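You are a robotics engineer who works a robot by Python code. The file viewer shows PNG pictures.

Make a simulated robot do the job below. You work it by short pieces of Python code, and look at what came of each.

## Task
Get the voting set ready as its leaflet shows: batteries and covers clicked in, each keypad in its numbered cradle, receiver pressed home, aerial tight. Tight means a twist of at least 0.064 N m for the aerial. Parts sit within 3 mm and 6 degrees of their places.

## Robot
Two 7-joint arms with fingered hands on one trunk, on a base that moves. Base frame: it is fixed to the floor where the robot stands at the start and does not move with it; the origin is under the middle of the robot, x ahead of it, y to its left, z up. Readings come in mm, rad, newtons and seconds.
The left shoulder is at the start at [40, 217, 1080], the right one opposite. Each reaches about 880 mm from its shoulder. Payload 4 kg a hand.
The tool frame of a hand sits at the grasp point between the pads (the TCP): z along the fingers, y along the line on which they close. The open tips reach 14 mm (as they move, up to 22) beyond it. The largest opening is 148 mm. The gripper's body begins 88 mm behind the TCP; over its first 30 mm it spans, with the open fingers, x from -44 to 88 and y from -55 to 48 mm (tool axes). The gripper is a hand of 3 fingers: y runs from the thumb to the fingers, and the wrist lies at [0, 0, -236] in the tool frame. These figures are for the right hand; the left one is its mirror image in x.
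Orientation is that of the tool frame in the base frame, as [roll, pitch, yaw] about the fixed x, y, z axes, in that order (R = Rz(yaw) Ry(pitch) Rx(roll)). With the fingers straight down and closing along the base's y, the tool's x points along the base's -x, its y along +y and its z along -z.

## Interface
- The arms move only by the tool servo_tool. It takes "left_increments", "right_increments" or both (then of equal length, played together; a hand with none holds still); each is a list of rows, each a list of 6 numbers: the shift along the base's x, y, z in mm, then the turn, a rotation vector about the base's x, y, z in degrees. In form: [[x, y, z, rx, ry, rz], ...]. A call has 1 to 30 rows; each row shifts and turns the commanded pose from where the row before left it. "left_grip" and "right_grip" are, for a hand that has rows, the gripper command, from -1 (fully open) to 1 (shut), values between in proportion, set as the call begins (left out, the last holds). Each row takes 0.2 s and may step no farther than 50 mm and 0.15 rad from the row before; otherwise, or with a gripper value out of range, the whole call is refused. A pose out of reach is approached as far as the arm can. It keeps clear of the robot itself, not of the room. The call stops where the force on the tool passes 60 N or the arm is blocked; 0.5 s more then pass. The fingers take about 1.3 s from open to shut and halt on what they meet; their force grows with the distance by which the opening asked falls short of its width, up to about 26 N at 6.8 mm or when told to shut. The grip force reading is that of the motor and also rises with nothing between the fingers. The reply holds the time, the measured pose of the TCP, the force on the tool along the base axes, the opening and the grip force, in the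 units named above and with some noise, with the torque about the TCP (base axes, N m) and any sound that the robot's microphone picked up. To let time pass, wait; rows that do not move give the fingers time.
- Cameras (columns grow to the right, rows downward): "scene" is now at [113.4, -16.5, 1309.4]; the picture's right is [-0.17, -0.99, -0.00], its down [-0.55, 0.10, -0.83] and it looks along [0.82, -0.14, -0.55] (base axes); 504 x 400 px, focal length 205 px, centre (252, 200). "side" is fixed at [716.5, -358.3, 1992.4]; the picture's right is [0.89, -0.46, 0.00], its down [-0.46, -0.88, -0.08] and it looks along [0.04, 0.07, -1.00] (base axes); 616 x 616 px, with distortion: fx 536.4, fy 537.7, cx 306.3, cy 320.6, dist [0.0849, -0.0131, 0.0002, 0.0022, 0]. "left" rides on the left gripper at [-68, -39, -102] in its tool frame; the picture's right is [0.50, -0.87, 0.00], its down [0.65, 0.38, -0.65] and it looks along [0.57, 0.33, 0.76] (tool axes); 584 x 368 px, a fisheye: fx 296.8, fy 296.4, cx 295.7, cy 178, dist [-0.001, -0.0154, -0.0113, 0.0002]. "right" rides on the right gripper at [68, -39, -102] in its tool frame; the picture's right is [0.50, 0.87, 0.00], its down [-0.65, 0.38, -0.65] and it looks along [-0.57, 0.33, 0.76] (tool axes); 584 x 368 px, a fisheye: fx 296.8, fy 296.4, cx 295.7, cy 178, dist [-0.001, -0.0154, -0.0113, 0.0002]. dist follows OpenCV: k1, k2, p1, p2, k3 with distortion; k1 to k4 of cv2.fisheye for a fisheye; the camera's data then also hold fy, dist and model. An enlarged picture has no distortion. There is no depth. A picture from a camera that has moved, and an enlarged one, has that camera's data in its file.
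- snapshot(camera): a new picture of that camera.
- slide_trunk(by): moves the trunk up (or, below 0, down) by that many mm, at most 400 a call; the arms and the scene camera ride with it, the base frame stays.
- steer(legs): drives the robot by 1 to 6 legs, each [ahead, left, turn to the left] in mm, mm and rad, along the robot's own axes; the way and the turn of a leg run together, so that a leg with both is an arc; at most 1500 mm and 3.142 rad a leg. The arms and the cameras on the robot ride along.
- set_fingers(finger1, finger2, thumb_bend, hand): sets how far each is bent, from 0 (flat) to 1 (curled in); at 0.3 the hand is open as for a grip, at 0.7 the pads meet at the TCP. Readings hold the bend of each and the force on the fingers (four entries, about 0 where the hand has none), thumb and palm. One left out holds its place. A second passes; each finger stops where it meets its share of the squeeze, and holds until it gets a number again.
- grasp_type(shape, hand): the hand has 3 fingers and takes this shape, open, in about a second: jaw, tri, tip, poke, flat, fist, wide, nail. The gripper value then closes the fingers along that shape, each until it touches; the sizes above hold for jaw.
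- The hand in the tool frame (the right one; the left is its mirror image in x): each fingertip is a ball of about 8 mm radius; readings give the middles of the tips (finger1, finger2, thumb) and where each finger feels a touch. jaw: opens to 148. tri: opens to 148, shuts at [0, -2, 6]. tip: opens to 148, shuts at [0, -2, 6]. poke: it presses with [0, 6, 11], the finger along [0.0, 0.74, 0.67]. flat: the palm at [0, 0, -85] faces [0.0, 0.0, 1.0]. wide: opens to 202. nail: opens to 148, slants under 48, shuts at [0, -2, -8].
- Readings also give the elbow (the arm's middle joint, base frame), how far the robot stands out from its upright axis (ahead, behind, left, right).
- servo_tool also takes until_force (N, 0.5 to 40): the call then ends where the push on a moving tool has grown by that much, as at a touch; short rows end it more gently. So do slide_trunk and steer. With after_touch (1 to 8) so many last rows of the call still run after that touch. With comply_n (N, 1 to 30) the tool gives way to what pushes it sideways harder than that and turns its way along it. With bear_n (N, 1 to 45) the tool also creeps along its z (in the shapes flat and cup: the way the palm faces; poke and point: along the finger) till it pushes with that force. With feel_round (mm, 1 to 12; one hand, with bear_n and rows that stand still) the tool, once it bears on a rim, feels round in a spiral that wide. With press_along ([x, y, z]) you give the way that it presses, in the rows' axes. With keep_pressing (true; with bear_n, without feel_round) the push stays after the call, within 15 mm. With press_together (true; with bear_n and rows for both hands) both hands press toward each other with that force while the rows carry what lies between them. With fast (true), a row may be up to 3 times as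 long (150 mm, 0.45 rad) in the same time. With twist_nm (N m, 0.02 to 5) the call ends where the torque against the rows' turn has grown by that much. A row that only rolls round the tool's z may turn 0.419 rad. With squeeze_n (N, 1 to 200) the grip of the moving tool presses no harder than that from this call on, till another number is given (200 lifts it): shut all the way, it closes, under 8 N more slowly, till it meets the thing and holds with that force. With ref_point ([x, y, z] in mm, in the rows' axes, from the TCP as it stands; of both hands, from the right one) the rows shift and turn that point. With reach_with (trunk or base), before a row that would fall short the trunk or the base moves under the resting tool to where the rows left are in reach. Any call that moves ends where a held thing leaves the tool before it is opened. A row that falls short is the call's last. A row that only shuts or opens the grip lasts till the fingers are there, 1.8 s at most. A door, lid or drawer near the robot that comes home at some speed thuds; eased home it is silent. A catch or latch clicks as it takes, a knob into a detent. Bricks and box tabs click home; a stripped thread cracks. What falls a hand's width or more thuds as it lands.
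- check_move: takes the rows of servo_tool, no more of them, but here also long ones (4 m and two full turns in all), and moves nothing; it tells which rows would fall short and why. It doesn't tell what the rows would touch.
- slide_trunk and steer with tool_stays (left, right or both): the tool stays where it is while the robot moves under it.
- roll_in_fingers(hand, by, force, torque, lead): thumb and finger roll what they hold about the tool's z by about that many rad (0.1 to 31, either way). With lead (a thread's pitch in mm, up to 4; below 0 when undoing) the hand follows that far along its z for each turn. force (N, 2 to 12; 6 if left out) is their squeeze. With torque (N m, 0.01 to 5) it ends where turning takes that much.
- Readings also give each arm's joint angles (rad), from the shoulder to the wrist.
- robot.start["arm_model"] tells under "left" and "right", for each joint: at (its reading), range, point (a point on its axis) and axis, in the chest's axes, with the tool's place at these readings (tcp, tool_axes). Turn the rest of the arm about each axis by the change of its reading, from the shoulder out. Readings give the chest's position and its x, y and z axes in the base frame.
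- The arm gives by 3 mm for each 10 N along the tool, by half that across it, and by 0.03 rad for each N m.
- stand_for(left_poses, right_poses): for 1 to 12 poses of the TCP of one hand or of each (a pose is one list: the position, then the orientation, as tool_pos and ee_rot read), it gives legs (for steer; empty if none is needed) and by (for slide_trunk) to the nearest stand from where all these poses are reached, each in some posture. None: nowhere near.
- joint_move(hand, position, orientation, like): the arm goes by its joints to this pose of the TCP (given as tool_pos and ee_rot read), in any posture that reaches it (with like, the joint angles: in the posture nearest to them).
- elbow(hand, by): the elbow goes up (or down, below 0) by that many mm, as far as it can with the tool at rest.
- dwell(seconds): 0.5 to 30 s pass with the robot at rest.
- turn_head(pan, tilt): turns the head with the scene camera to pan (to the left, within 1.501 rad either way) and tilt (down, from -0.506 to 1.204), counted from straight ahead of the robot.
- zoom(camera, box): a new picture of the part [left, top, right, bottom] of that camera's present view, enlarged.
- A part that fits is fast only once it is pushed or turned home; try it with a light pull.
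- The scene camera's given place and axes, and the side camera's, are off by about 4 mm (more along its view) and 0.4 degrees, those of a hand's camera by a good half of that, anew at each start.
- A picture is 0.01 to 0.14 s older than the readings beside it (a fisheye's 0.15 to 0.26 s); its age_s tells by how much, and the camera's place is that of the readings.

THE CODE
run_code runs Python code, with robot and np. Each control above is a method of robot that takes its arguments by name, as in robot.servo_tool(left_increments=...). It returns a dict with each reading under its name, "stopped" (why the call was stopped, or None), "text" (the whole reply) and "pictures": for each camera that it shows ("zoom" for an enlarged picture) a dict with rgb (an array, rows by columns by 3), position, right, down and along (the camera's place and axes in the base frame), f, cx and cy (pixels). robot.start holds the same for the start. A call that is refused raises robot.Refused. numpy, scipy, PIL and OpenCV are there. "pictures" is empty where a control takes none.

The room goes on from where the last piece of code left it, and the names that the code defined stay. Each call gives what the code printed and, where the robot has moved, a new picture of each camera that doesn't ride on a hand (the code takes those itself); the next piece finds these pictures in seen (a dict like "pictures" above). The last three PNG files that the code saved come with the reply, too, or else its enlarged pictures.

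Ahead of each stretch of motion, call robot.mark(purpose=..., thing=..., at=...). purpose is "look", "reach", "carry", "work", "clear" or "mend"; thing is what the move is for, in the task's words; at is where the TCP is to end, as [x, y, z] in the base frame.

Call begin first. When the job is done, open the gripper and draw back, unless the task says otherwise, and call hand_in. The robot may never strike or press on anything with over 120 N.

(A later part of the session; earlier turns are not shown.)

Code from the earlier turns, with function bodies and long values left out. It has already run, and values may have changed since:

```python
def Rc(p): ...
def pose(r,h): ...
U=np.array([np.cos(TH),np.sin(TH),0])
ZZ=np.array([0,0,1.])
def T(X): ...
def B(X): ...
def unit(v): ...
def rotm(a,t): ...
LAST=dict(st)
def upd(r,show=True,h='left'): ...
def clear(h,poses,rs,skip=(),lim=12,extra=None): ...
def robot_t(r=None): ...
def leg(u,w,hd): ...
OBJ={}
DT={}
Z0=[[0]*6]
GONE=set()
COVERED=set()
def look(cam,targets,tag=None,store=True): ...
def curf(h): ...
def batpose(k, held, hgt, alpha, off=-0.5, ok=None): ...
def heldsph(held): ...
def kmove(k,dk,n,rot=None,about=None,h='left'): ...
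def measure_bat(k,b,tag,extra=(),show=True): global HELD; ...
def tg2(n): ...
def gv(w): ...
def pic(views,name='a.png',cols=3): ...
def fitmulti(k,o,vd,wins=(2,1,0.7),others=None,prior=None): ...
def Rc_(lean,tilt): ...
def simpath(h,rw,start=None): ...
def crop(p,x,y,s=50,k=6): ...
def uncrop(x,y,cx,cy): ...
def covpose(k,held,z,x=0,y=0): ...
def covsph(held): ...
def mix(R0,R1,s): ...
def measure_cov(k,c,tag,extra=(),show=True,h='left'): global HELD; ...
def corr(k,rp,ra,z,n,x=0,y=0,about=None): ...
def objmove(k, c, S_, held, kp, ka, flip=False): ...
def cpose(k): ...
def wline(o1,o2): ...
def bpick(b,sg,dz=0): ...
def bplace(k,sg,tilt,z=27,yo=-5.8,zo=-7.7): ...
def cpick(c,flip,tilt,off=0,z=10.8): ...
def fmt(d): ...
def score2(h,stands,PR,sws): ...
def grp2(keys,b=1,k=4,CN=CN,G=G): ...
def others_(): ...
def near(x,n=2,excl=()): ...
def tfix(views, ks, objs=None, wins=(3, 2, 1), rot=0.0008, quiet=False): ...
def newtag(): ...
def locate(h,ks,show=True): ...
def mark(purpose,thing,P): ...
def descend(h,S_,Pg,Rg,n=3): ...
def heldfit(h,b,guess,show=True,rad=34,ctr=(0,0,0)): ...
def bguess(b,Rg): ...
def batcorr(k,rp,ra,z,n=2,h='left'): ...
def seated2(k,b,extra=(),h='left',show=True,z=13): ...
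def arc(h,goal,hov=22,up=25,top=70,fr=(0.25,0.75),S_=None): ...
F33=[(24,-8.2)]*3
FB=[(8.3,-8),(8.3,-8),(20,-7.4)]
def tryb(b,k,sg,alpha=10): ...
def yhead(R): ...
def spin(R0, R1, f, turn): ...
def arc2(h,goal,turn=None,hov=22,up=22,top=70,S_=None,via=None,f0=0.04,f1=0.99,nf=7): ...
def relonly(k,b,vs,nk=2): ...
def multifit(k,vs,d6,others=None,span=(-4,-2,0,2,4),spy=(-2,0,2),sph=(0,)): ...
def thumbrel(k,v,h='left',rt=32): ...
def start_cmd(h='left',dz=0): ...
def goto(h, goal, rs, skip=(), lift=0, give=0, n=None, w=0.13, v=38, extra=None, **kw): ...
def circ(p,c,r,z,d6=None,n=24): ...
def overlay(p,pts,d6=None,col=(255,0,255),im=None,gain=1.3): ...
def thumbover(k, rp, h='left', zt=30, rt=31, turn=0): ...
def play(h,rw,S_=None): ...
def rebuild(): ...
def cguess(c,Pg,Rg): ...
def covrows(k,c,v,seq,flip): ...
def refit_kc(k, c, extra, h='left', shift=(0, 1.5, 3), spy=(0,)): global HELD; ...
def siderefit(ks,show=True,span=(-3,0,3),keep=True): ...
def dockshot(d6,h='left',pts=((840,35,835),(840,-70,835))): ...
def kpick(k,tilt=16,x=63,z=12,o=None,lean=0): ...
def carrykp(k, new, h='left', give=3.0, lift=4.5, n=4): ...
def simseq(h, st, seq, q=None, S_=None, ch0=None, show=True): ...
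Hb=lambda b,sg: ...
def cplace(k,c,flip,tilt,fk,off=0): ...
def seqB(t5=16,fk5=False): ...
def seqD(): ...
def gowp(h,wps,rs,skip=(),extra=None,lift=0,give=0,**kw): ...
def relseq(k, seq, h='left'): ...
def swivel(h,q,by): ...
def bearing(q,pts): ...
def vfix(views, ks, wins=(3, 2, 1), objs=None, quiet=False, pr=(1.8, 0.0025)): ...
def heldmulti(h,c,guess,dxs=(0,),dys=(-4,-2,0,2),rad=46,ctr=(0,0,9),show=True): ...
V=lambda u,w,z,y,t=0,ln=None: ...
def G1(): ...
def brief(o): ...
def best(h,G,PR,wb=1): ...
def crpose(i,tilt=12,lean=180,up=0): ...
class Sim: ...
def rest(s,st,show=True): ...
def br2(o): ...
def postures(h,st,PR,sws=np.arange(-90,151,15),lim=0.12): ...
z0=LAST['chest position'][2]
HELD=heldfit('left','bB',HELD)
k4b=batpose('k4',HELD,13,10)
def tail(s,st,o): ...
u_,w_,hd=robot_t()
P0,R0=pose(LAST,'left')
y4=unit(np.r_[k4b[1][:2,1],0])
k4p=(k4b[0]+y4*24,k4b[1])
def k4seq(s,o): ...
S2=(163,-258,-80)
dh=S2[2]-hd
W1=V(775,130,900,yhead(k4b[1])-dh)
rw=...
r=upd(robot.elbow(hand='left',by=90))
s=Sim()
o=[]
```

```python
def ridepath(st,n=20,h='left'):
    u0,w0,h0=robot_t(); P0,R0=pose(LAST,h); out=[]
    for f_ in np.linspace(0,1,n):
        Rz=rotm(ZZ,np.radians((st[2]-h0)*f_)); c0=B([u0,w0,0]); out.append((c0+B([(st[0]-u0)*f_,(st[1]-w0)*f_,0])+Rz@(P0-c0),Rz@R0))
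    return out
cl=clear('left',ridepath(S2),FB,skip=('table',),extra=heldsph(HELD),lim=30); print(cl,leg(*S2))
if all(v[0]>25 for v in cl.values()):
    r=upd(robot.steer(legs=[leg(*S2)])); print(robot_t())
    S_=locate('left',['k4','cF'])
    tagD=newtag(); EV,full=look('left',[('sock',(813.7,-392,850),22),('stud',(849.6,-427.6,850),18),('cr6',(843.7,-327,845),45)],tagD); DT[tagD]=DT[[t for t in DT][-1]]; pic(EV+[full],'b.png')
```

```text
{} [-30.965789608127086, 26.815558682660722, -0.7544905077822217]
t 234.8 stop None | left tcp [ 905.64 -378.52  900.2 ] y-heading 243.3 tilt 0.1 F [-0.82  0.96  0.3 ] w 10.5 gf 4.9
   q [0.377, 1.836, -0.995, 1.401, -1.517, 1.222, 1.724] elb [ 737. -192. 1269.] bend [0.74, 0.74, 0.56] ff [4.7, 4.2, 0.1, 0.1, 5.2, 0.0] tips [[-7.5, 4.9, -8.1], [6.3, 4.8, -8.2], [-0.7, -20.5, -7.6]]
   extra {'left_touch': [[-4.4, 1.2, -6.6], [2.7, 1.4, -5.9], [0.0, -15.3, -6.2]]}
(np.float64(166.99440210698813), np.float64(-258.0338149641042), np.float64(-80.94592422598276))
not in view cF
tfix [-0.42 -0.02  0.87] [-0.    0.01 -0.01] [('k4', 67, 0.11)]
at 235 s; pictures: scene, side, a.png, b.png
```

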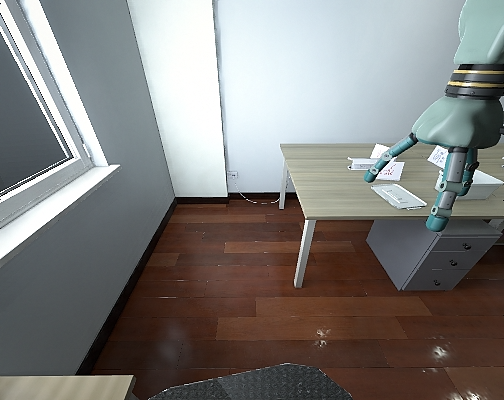

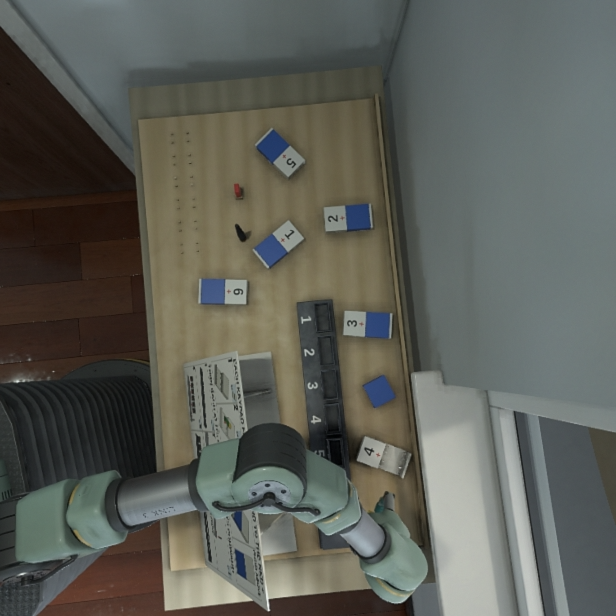

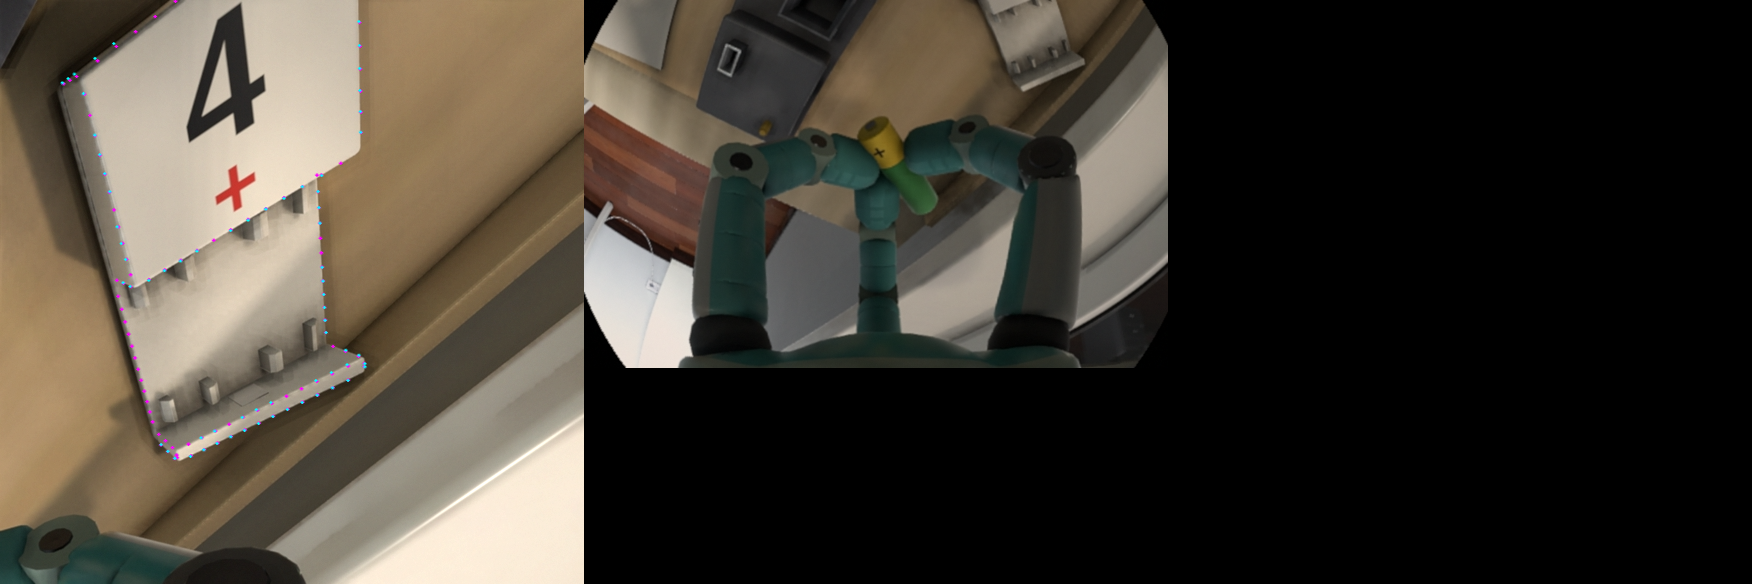

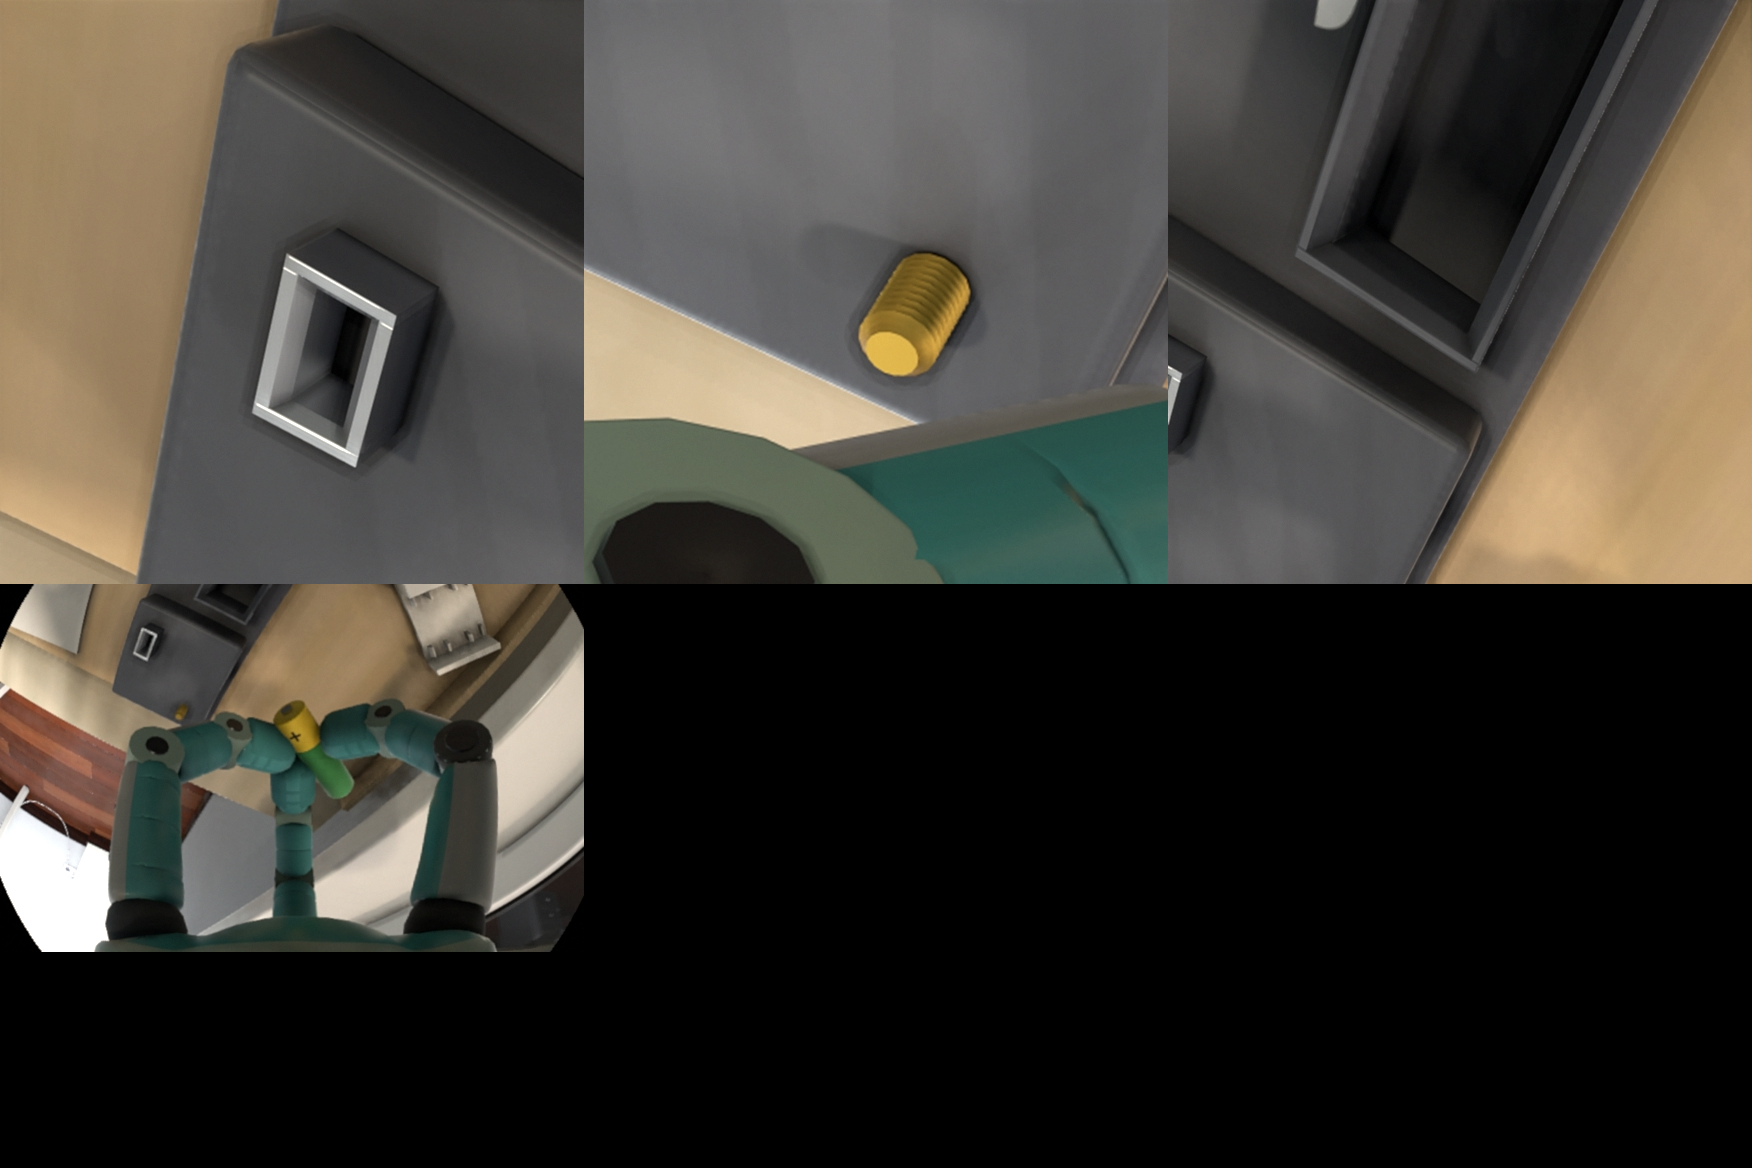

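```python
import inspect
names='batpose batcorr measure_bat kmove thumbover thumbrel seated2 goto gowp simpath simseq clear fmt curf heldsph'.split()
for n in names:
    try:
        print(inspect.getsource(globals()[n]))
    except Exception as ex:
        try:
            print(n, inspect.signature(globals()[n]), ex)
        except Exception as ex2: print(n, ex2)
print(HELD)
print(OBJ)
print(GONE, COVERED)
print(pose('left'))
```

```text
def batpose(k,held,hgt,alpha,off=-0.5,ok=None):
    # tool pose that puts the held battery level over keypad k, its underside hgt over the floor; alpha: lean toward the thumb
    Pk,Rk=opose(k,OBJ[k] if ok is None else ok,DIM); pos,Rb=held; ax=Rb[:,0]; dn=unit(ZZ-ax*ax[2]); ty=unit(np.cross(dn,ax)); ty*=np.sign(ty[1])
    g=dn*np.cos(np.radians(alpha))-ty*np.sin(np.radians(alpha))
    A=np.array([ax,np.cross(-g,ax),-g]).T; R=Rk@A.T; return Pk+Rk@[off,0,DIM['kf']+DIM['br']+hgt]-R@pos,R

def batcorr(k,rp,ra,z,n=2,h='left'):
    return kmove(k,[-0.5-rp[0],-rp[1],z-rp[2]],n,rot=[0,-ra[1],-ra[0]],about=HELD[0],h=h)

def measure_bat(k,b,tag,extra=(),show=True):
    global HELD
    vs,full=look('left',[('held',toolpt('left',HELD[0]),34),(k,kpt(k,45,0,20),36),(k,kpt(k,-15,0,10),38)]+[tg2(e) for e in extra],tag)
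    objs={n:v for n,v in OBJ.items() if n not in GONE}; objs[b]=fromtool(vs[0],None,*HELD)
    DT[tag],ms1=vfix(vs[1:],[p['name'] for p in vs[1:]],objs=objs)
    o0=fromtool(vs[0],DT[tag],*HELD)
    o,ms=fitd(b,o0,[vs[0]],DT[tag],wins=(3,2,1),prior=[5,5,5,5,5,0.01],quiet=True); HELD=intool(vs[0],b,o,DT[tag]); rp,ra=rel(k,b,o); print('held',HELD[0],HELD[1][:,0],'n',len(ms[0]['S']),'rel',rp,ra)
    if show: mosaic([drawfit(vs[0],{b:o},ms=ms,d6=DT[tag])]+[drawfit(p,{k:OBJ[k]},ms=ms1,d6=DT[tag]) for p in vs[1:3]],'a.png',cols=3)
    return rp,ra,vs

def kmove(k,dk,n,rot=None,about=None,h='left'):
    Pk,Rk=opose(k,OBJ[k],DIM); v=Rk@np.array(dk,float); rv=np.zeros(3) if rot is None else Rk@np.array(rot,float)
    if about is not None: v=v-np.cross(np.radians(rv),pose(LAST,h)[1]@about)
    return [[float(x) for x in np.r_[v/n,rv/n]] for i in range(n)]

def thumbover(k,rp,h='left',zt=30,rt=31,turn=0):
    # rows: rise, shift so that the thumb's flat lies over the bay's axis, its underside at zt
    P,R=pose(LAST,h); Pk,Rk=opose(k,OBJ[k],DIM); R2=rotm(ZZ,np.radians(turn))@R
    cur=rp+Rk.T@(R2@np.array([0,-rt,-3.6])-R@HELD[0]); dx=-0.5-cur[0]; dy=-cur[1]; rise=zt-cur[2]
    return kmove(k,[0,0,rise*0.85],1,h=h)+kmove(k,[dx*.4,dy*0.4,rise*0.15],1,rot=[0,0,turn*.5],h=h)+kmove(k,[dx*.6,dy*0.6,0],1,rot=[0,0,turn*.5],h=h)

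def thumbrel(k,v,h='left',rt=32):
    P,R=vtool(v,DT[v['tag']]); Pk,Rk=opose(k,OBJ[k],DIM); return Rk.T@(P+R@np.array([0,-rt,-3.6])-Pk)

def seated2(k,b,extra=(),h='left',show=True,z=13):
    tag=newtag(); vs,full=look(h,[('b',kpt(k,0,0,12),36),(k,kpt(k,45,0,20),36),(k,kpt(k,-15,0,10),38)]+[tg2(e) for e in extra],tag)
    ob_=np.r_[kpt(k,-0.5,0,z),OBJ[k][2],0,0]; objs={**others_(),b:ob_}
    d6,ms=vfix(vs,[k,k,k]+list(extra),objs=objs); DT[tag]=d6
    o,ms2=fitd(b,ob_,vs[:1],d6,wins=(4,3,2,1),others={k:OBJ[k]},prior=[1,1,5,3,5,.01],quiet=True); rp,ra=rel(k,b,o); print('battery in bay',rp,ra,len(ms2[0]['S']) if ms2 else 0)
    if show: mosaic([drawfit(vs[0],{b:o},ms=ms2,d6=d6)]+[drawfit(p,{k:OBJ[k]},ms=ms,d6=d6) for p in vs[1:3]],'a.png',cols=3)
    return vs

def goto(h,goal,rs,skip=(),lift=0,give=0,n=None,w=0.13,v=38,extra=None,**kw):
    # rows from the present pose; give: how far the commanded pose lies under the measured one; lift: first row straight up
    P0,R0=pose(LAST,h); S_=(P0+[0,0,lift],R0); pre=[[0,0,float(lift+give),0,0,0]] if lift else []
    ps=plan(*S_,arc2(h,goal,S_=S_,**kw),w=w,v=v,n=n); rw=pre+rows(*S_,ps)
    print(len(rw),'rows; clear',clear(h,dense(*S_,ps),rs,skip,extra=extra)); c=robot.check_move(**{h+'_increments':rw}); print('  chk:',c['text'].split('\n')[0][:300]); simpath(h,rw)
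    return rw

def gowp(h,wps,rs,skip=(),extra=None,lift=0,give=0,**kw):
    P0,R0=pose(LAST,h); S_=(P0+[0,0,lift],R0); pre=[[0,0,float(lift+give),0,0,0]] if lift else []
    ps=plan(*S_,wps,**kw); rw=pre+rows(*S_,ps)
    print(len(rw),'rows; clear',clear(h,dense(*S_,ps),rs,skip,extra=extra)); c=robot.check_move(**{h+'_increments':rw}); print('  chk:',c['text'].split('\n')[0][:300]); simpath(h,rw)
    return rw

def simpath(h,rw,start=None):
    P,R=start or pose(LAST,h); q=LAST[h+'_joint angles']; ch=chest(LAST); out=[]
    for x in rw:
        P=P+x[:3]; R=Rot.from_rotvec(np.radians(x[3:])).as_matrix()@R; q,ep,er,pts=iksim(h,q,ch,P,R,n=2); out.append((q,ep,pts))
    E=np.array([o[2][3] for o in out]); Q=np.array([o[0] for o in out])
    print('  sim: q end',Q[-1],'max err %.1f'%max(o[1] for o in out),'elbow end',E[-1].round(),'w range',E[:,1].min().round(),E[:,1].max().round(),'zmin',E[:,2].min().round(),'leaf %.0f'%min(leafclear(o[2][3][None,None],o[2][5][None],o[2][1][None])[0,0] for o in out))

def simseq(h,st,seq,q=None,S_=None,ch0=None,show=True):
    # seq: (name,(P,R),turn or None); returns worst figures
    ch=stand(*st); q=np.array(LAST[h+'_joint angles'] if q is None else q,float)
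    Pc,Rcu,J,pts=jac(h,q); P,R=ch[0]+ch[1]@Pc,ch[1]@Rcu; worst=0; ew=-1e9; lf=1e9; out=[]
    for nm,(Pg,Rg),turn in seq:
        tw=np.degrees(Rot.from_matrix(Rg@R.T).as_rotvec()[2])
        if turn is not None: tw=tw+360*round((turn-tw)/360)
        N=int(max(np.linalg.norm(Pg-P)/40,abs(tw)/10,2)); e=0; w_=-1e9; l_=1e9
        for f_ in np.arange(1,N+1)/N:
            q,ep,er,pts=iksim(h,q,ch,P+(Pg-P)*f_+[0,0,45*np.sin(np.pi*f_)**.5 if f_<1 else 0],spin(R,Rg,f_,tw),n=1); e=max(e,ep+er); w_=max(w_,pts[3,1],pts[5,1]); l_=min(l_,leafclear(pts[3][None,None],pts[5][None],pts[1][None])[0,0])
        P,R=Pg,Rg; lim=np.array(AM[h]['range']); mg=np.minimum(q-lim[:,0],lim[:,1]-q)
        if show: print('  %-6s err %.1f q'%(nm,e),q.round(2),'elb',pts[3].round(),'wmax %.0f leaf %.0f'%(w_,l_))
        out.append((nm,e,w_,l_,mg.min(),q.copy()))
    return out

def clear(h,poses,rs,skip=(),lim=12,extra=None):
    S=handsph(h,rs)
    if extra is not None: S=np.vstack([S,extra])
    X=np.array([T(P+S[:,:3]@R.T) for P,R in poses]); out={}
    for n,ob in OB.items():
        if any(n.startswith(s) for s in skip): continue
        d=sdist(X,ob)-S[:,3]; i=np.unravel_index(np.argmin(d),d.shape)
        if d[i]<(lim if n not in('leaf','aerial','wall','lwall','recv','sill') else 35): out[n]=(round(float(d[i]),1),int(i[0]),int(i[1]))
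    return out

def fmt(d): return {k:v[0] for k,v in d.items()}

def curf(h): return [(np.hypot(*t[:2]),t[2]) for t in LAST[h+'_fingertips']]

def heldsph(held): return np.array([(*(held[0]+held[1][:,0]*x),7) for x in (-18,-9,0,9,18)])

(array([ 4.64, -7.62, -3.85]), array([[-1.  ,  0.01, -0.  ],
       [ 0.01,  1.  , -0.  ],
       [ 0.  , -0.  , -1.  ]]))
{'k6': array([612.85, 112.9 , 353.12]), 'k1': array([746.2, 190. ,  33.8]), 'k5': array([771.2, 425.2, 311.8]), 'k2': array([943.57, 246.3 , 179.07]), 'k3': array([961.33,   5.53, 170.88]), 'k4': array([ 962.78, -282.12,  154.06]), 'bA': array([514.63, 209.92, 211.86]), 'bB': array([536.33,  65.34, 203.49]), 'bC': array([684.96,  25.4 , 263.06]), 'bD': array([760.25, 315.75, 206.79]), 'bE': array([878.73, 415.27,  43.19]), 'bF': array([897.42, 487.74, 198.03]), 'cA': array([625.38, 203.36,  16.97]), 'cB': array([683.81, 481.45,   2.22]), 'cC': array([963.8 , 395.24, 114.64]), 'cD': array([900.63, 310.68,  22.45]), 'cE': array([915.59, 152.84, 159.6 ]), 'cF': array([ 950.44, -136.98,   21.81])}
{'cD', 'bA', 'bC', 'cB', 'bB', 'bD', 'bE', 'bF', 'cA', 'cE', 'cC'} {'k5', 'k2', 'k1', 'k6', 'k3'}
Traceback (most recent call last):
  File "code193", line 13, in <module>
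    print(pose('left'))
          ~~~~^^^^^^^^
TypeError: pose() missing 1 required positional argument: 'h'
at 235 s; pictures: none, as the robot has not moved
```

```python
h='left'
P0,R0=pose(LAST,h); print(T(P0), yhead(R0) if callable(yhead) else '', curf(h))
G=batpose('k4',HELD,23,10); print(T(G[0]), G[1].round(2), yhead(G[1]))
for hg in (23,14): 
    g_=batpose('k4',HELD,hg,10); print(hg,fmt(clear(h,[g_],curf(h),skip=('k4',),lim=25,extra=heldsph(HELD))), fmt(clear(h,[g_],F33,skip=('k4',),lim=25)))
wps=[(B([935,-290,884]),mix(R0,G[1],0.75)),(G[0]+[0,0,12]-U*3,G[1]),G]
rw=gowp(h,wps,curf(h),extra=heldsph(HELD))
print(np.array(rw).round(1))
```

```text
[ 905.64 -378.52  900.2 ] 243.3133614775967 [(np.float64(8.958794561770015), -8.1), (np.float64(7.9202272694664515), -8.2), (np.float64(20.511947737842938), -7.6)]
[ 955.45 -287.61  843.93] [[ 0.67 -0.73 -0.13]
 [-0.75 -0.66 -0.12]
 [ 0.    0.17 -0.98]] 243.72272950463406
23 {'rail': 21.9, 'sill': 15.0} {'rail': 22.9, 'sill': 13.0}
14 {'rail': 18.1, 'sill': 13.1, 'table': 17.3} {'rail': 18.6, 'sill': 8.2, 'table': 17.3}
6 rows; clear {'sill': (15.0, 17, 26), 'k4h': (7.8, 17, 40), 'k4e': (7.3, 17, 36)}
  chk: every row is in reach
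  sim: q end [ 0.67  1.74 -1.6   0.98 -0.93  1.14  1.07] max err 0.0 elbow end [ 745. -180. 1220.] w range -184.0 -160.0 zmin 1220.0 leaf 135
[[  7.7  14.5  -0.2  -0.6   0.7   0. ]
 [ 14.3  23.9  -1.8  -1.1   1.3   0.1]
 [ 20.6  24.8  -5.8  -1.7   2.    0.1]
 [ 25.2   6.8 -16.7  -2.3   2.6   0.1]
 [  9.7  -3.2 -20.6  -1.    1.1   0.1]
 [  2.5  -1.  -11.2   0.    0.    0. ]]
at 235 s; pictures: scene, side
```

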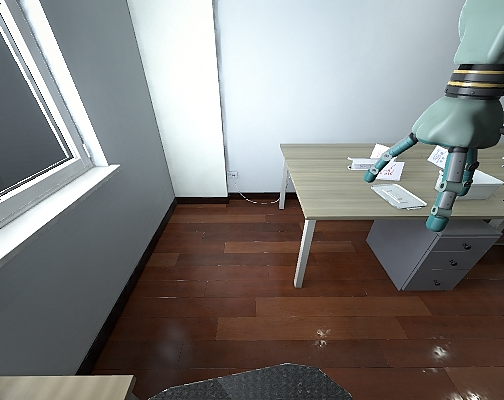

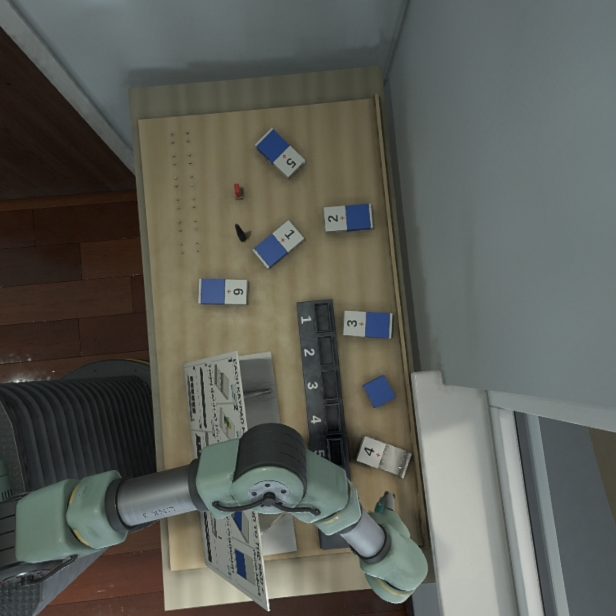

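```python
mark('carry','battery for keypad 4',G[0])
r=upd(robot.servo_tool(left_increments=rw,until_force=None) if False else robot.servo_tool(left_increments=rw))
rp,ra,vs=measure_bat('k4','bB',newtag(),[])
```

```text
t 236.8 stop None | left tcp [ 955.42 -287.06  846.3 ] y-heading 243.7 tilt 9.8 F [-0.22  0.56  0.1 ] w 10.5 gf 5.0
   q [0.648, 1.747, -1.583, 0.974, -0.918, 1.145, 1.063] elb [ 741. -180. 1225.] bend [0.74, 0.74, 0.57] ff [0.0, 4.5, 0.0, 0.0, 5.2, 0.1] tips [[-7.5, 4.9, -8.1], [6.3, 4.8, -8.2], [-0.7, -20.5, -7.6]]
   extra {'left_touch': [None, [2.8, 1.5, -6.1], [-0.2, -15.0, -6.2]], "left joints allow a turn about the tool's z of": [4.014, -1.92]}
vfix [-0.08 -0.6   0.34] [-0.06 -0.03  0.  ] [('k4', 45, 0.08), ('k4', 18, 0.02)]
held [ 4.61 -7.74 -4.02] [-1.   -0.01 -0.01] n 28 rel [ 0.   -0.01 36.87] [-0.8  -0.22  9.74]
at 237 s; pictures: scene, side, a.png
```

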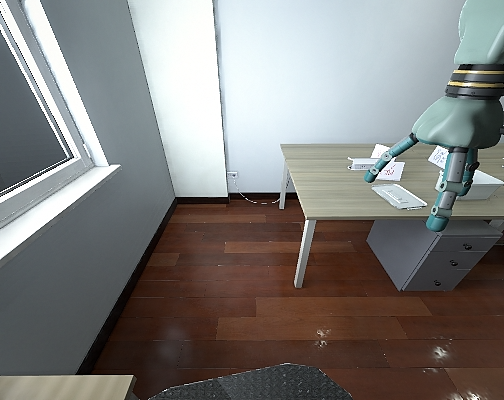

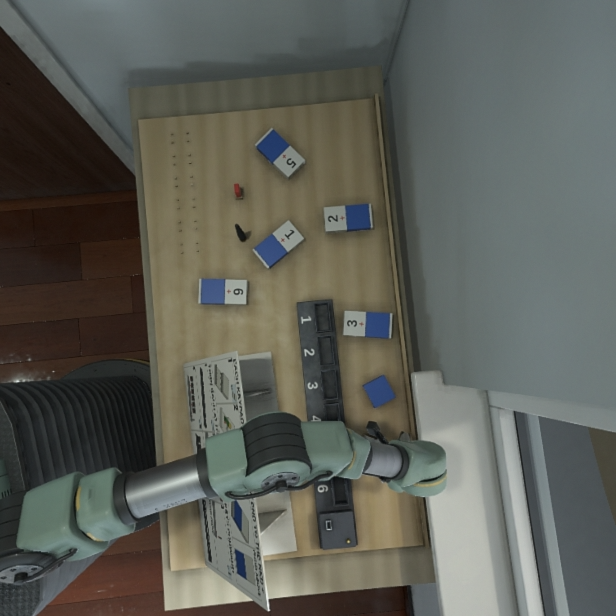

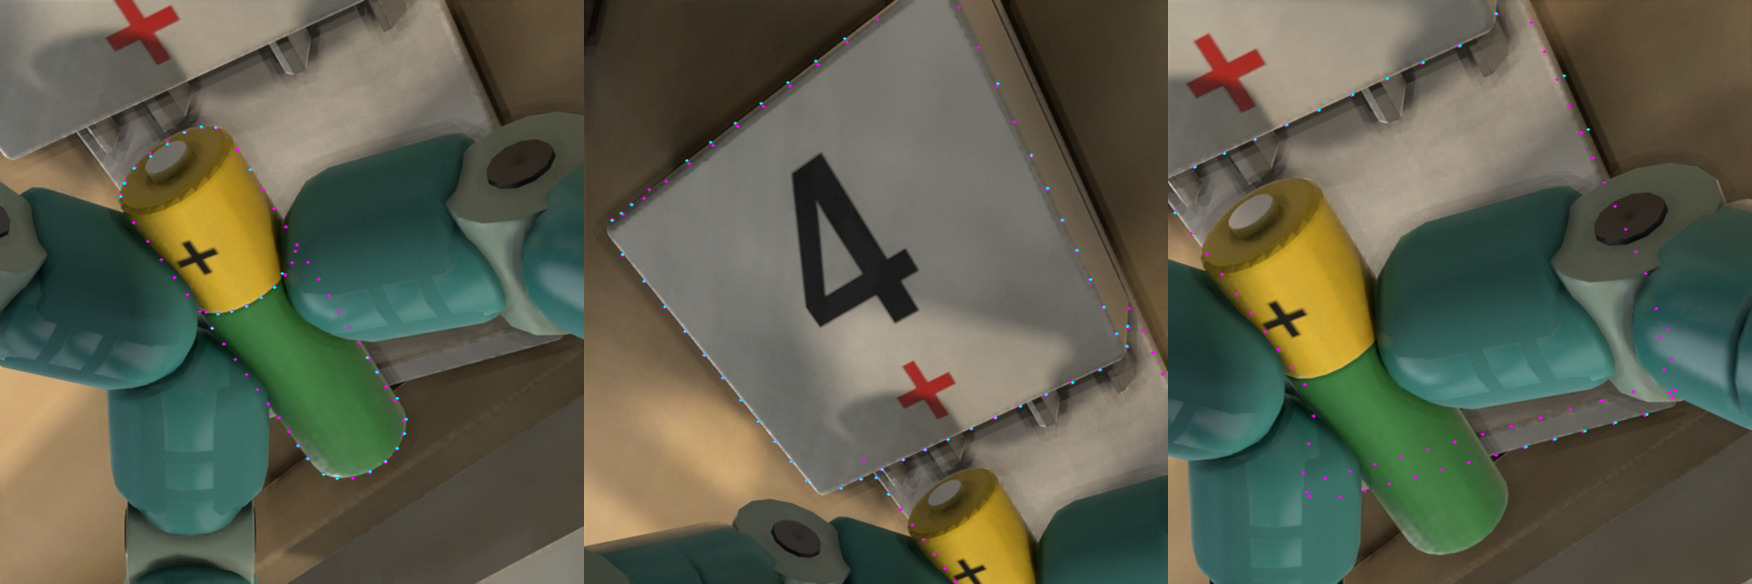

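```python
rw=kmove('k4',[-0.7-rp[0],-rp[1],25.2-rp[2]],2,rot=[0,-ra[1],-ra[0]],about=HELD[0])
ps=play('left',rw); print(fmt(clear('left',ps,curf('left'),lim=12)),fmt(clear('left',ps[-1:],F33,lim=12)))
mark('carry','battery for keypad 4',ps[-1][0])
r=upd(robot.servo_tool(left_increments=rw,until_force=3))
rp,ra,vs=measure_bat('k4','bB',newtag(),[])
rw=thumbover('k4',rp); ps=play('left',rw); print(np.array(rw).round(1)); print(fmt(clear('left',ps,F33,lim=14)))
pr=play('left',rw+kmove('k4',[0,0,-14],3)); print(fmt(clear('left',pr[-1:],F33,lim=14)))
```

```text
{'sill': 12.1, 'k4h': 2.7, 'k4e': 5.1, 'k4p1': 8.7, 'k4p2': 11.0} {'sill': 7.2, 'k4h': 1.5, 'k4e': 3.0, 'k4p1': 9.1, 'k4p2': 10.3}
t 237.8 stop None | left tcp [ 956.59 -287.56  833.5 ] y-heading 244.7 tilt 10.1 F [-0.11 -0.26 -0.8 ] w 10.5 gf 5.1
   q [0.649, 1.723, -1.62, 0.951, -0.867, 1.121, 1.054] elb [ 742. -184. 1214.] bend [0.74, 0.74, 0.57] ff [0.1, 4.6, 0.1, 0.0, 5.2, 0.1] tips [[-7.5, 4.9, -8.1], [6.3, 4.8, -8.2], [-0.7, -20.5, -7.6]]
   extra {'left_touch': [None, [3.1, 1.5, -6.1], [0.2, -14.6, -6.2]], "left joints allow a turn about the tool's z of": [4.014, -1.92]}
vfix [-0.87  0.14 -0.99] [-0.03  0.06 -0.15] [('k4', 39, 0.07), ('k4', 24, 0.03)]
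held [ 4.72 -7.59 -3.83] [-1.   -0.01 -0.01] n 27 rel [-0.97  0.2  25.51] [-0.19 -0.19  9.96]
[[  0.    0.    7.5   0.    0.    0. ]
 [ -5.5  -7.4   1.3   0.    0.    0. ]
 [ -8.3 -11.2   0.    0.    0.    0. ]]
{'sill': 9.7, 'k4h': 8.1, 'k4e': 8.8}
{'sill': 10.7, 'table': 10.6, 'k4h': 6.8, 'k4e': 6.0, 'k4f': 5.9, 'k4p1': 10.0, 'k4p2': 8.1}
at 238 s; pictures: scene, side, a.png
```

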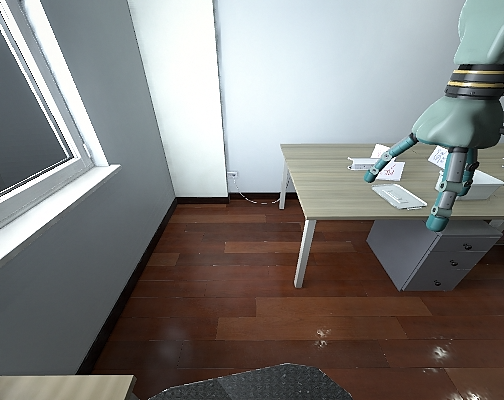

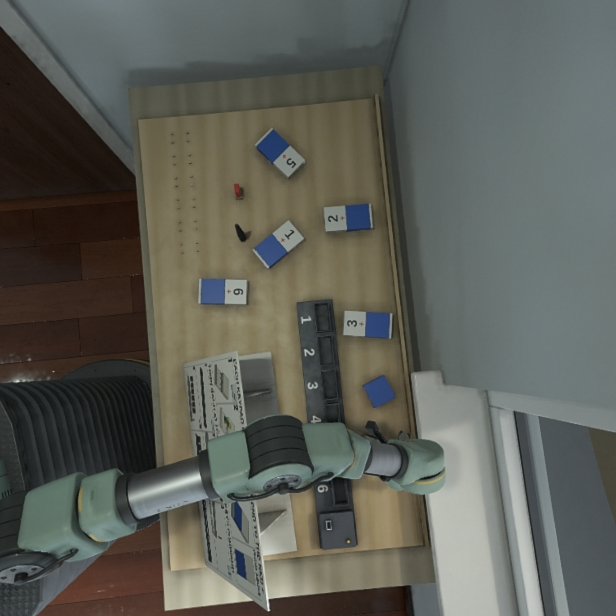

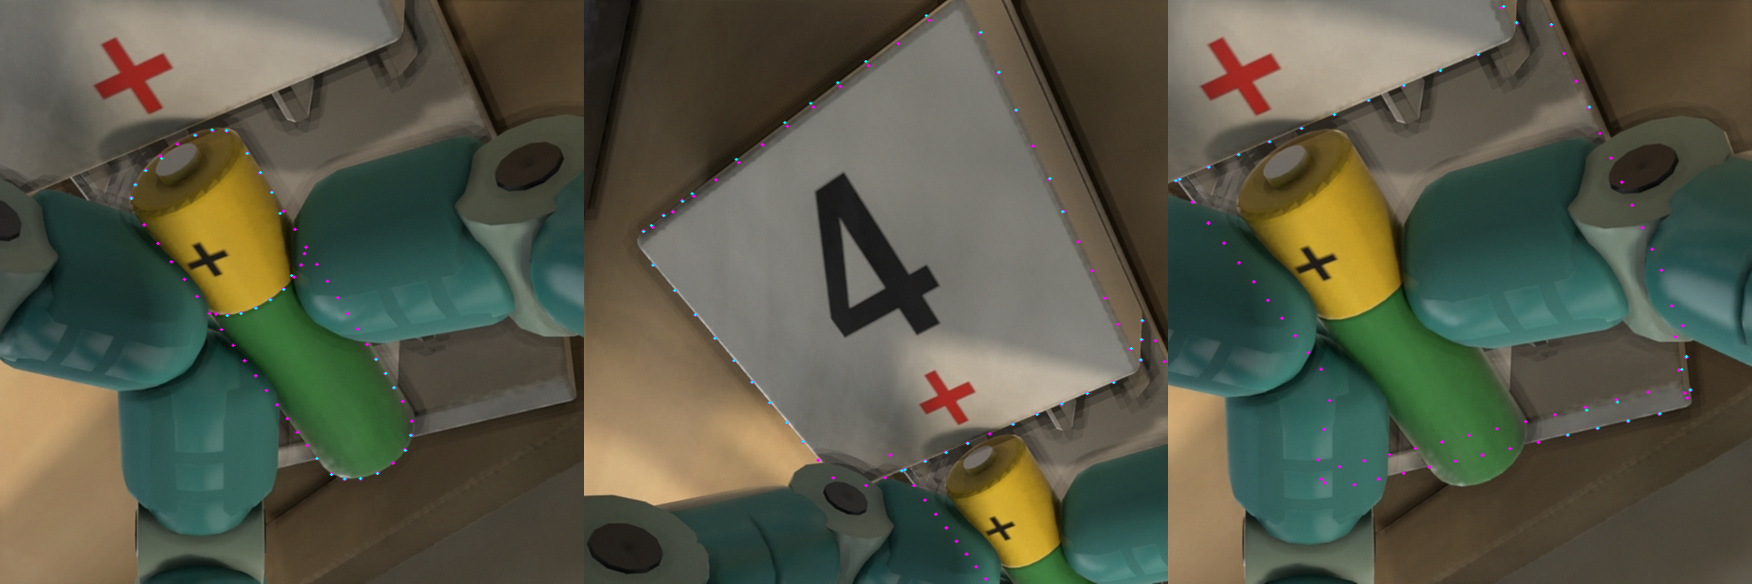

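```python
rw=Z0*3+thumbover('k4',rp)+Z0
mark('work','battery for keypad 4',play('left',rw)[-1][0])
r=upd(robot.servo_tool(left_increments=rw,left_grip=gv(33)))
vs=seated2('k4','bB',[],z=18); print('thumb',thumbrel('k4',vs[0],rt=31))
```

```text
t 241.0 stop None | left tcp [ 949.4  -310.17  842.  ] y-heading 244.7 tilt 9.9 F [-0.43  0.26 -0.3 ] w 32.1 gf 0.1
   q [0.63, 1.737, -1.517, 1.019, -0.974, 1.117, 1.166] elb [ 743. -186. 1222.] bend [0.66, 0.65, 0.54] ff [0.1, 0.1, 0.0, 0.1, 0.0, 0.0] tips [[-20.6, 11.2, -7.9], [22.2, 12.4, -8.0], [0.2, -24.3, -7.5]]
   extra {"left joints allow a turn about the tool's z of": [4.189, -1.92]}
vfix [ 0.64 -0.52 -0.55] [ 0.04  0.22 -0.28] [('k4', 40, 0.04), ('k4', 47, 0.07), ('k4', 33, 0.04)]
battery in bay [-1.34  0.31 17.76] [ 1.9  0.2 -0. ] 12
thumb [ 0.4   0.62 27.91]
at 241 s; pictures: scene, side, a.png
```

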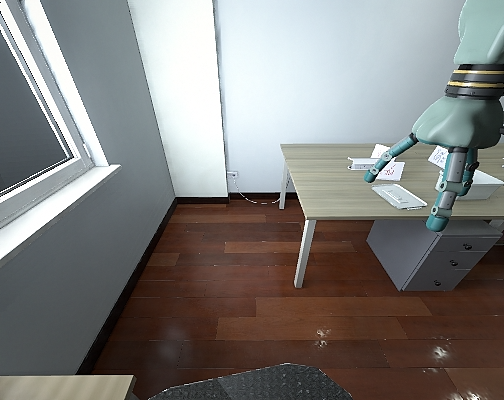

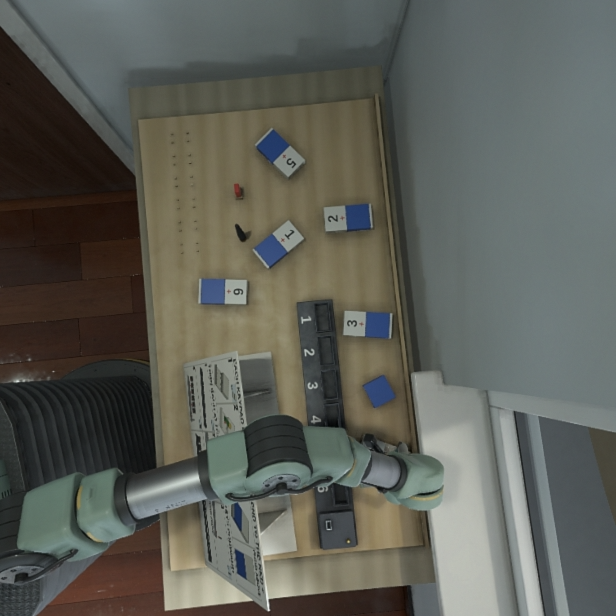

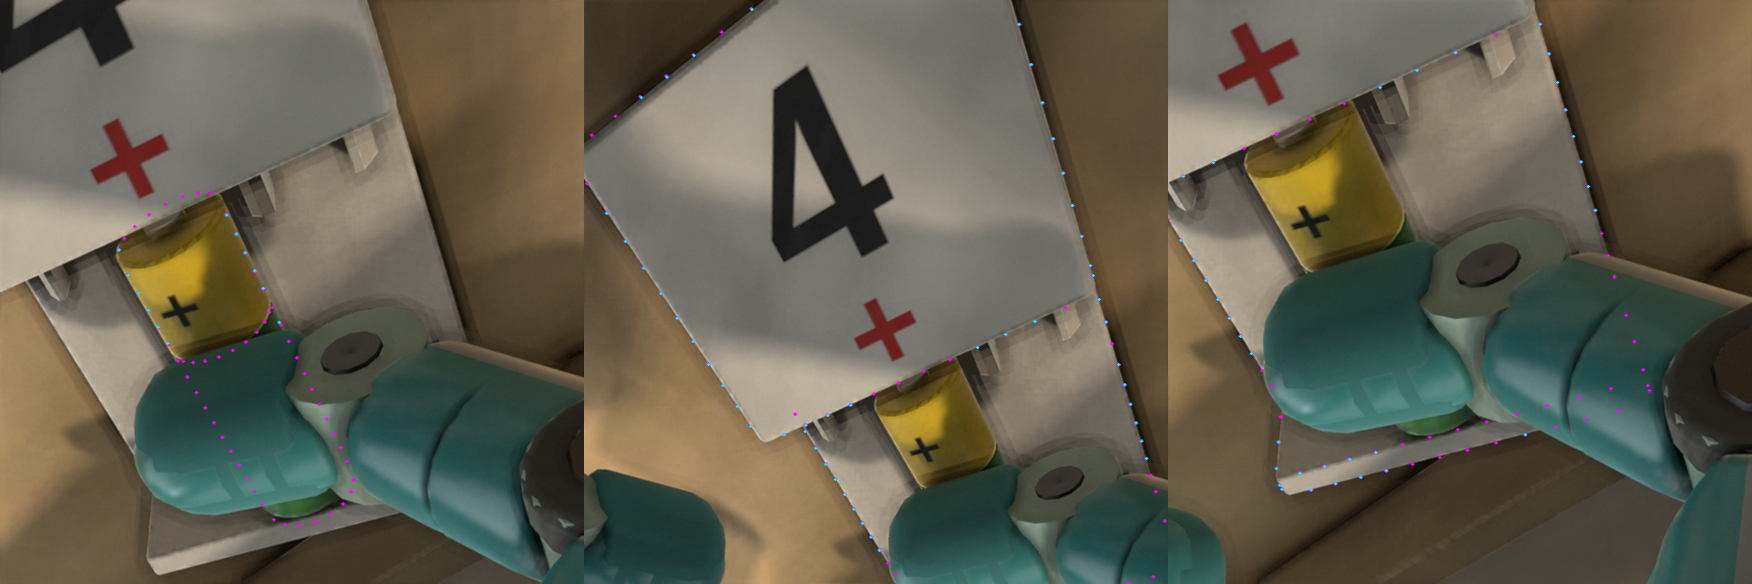

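```python
rw=kmove('k4',[0,0,-23],6)+kmove('k4',[0,0,30],1)
mark('work','battery for keypad 4',play('left',kmove('k4',[0,0,-10],1))[-1][0])
r=upd(robot.servo_tool(left_increments=rw,until_force=13,after_touch=1)); print(r['text'][:600])
vs=seated2('k4','bB',[],z=13)
```

```text
t 242.8 stop stopped in row 7 (left hand): the force on the tool changed by as much as was asked; the commanded pose now lies on the row's line, as far along as the tool got | left tcp [ 951.53 -308.77  832.7 ] y-heading 244.9 tilt 9.2 F [-1.71 -1.12  7.2 ] w 32.7 gf 0.0
   q [0.618, 1.717, -1.527, 1.004, -0.963, 1.093, 1.173] elb [ 744. -192. 1218.] bend [0.66, 0.65, 0.55] ff [0.0, 0.0, 0.0, 0.0, 7.3, 0.0] tips [[-20.6, 11.2, -7.9], [22.2, 12.4, -8.0], [-0.2, -23.1, -8.0]]
   extra {'left_touch': [None, None, [0.7, -32.2, -3.3]], "left joints allow a turn about the tool's z of": [4.189, -1.92], 'heard': 'snap', 'stopped in row 7 (left hand)': "the force on the tool changed by as much as was asked; the commanded pose now lies on the row's line, as far along as the tool got"}
time: 242.8
left_tool_pos: [767.7, -641.4, 832.7]
left_ee_rot: [2.982, -0.007, -0.82]
left_ft_force: [-2.0, -0.4, 7.2]
left_ft_torque: [0.15, -0.16, 0.04]
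left_width: 32.7
left_grasp_force: 0.0
left_shape: nail
left_bend: [0.66, 0.65, 0.55]
left_finger forces: [0.0, 0.0, 0.0, 0.0, 7.3, 0.0]
left_fingertips: [[-20.6, 11.2, -7.9], [22.2, 12.4, -8.0], [-0.2, -23.1, -8.0]]
left_touch: [-, -, [0.7, -32.2, -3.3]]
left_joint angles: [0.618, 1.717, -1.527, 1.004, -0.963, 1.093, 1.173]
left_elbow: [618.4, -455.1, 1218.0]
right_tool_pos: [-355.5, -570.7, 1241.2]
right_ee_rot: [3.14, -0.002, 1.353]
right
vfix [-2.17 -0.79  0.75] [-0.01  0.16 -0.29] [('k4', 50, 0.04), ('k4', 52, 0.06), ('k4', 50, 0.04)]
battery in bay [-1.23  0.31 10.14] [ 0.07 -1.79 -0.  ] 10
at 243 s; pictures: scene, side, a.png
```

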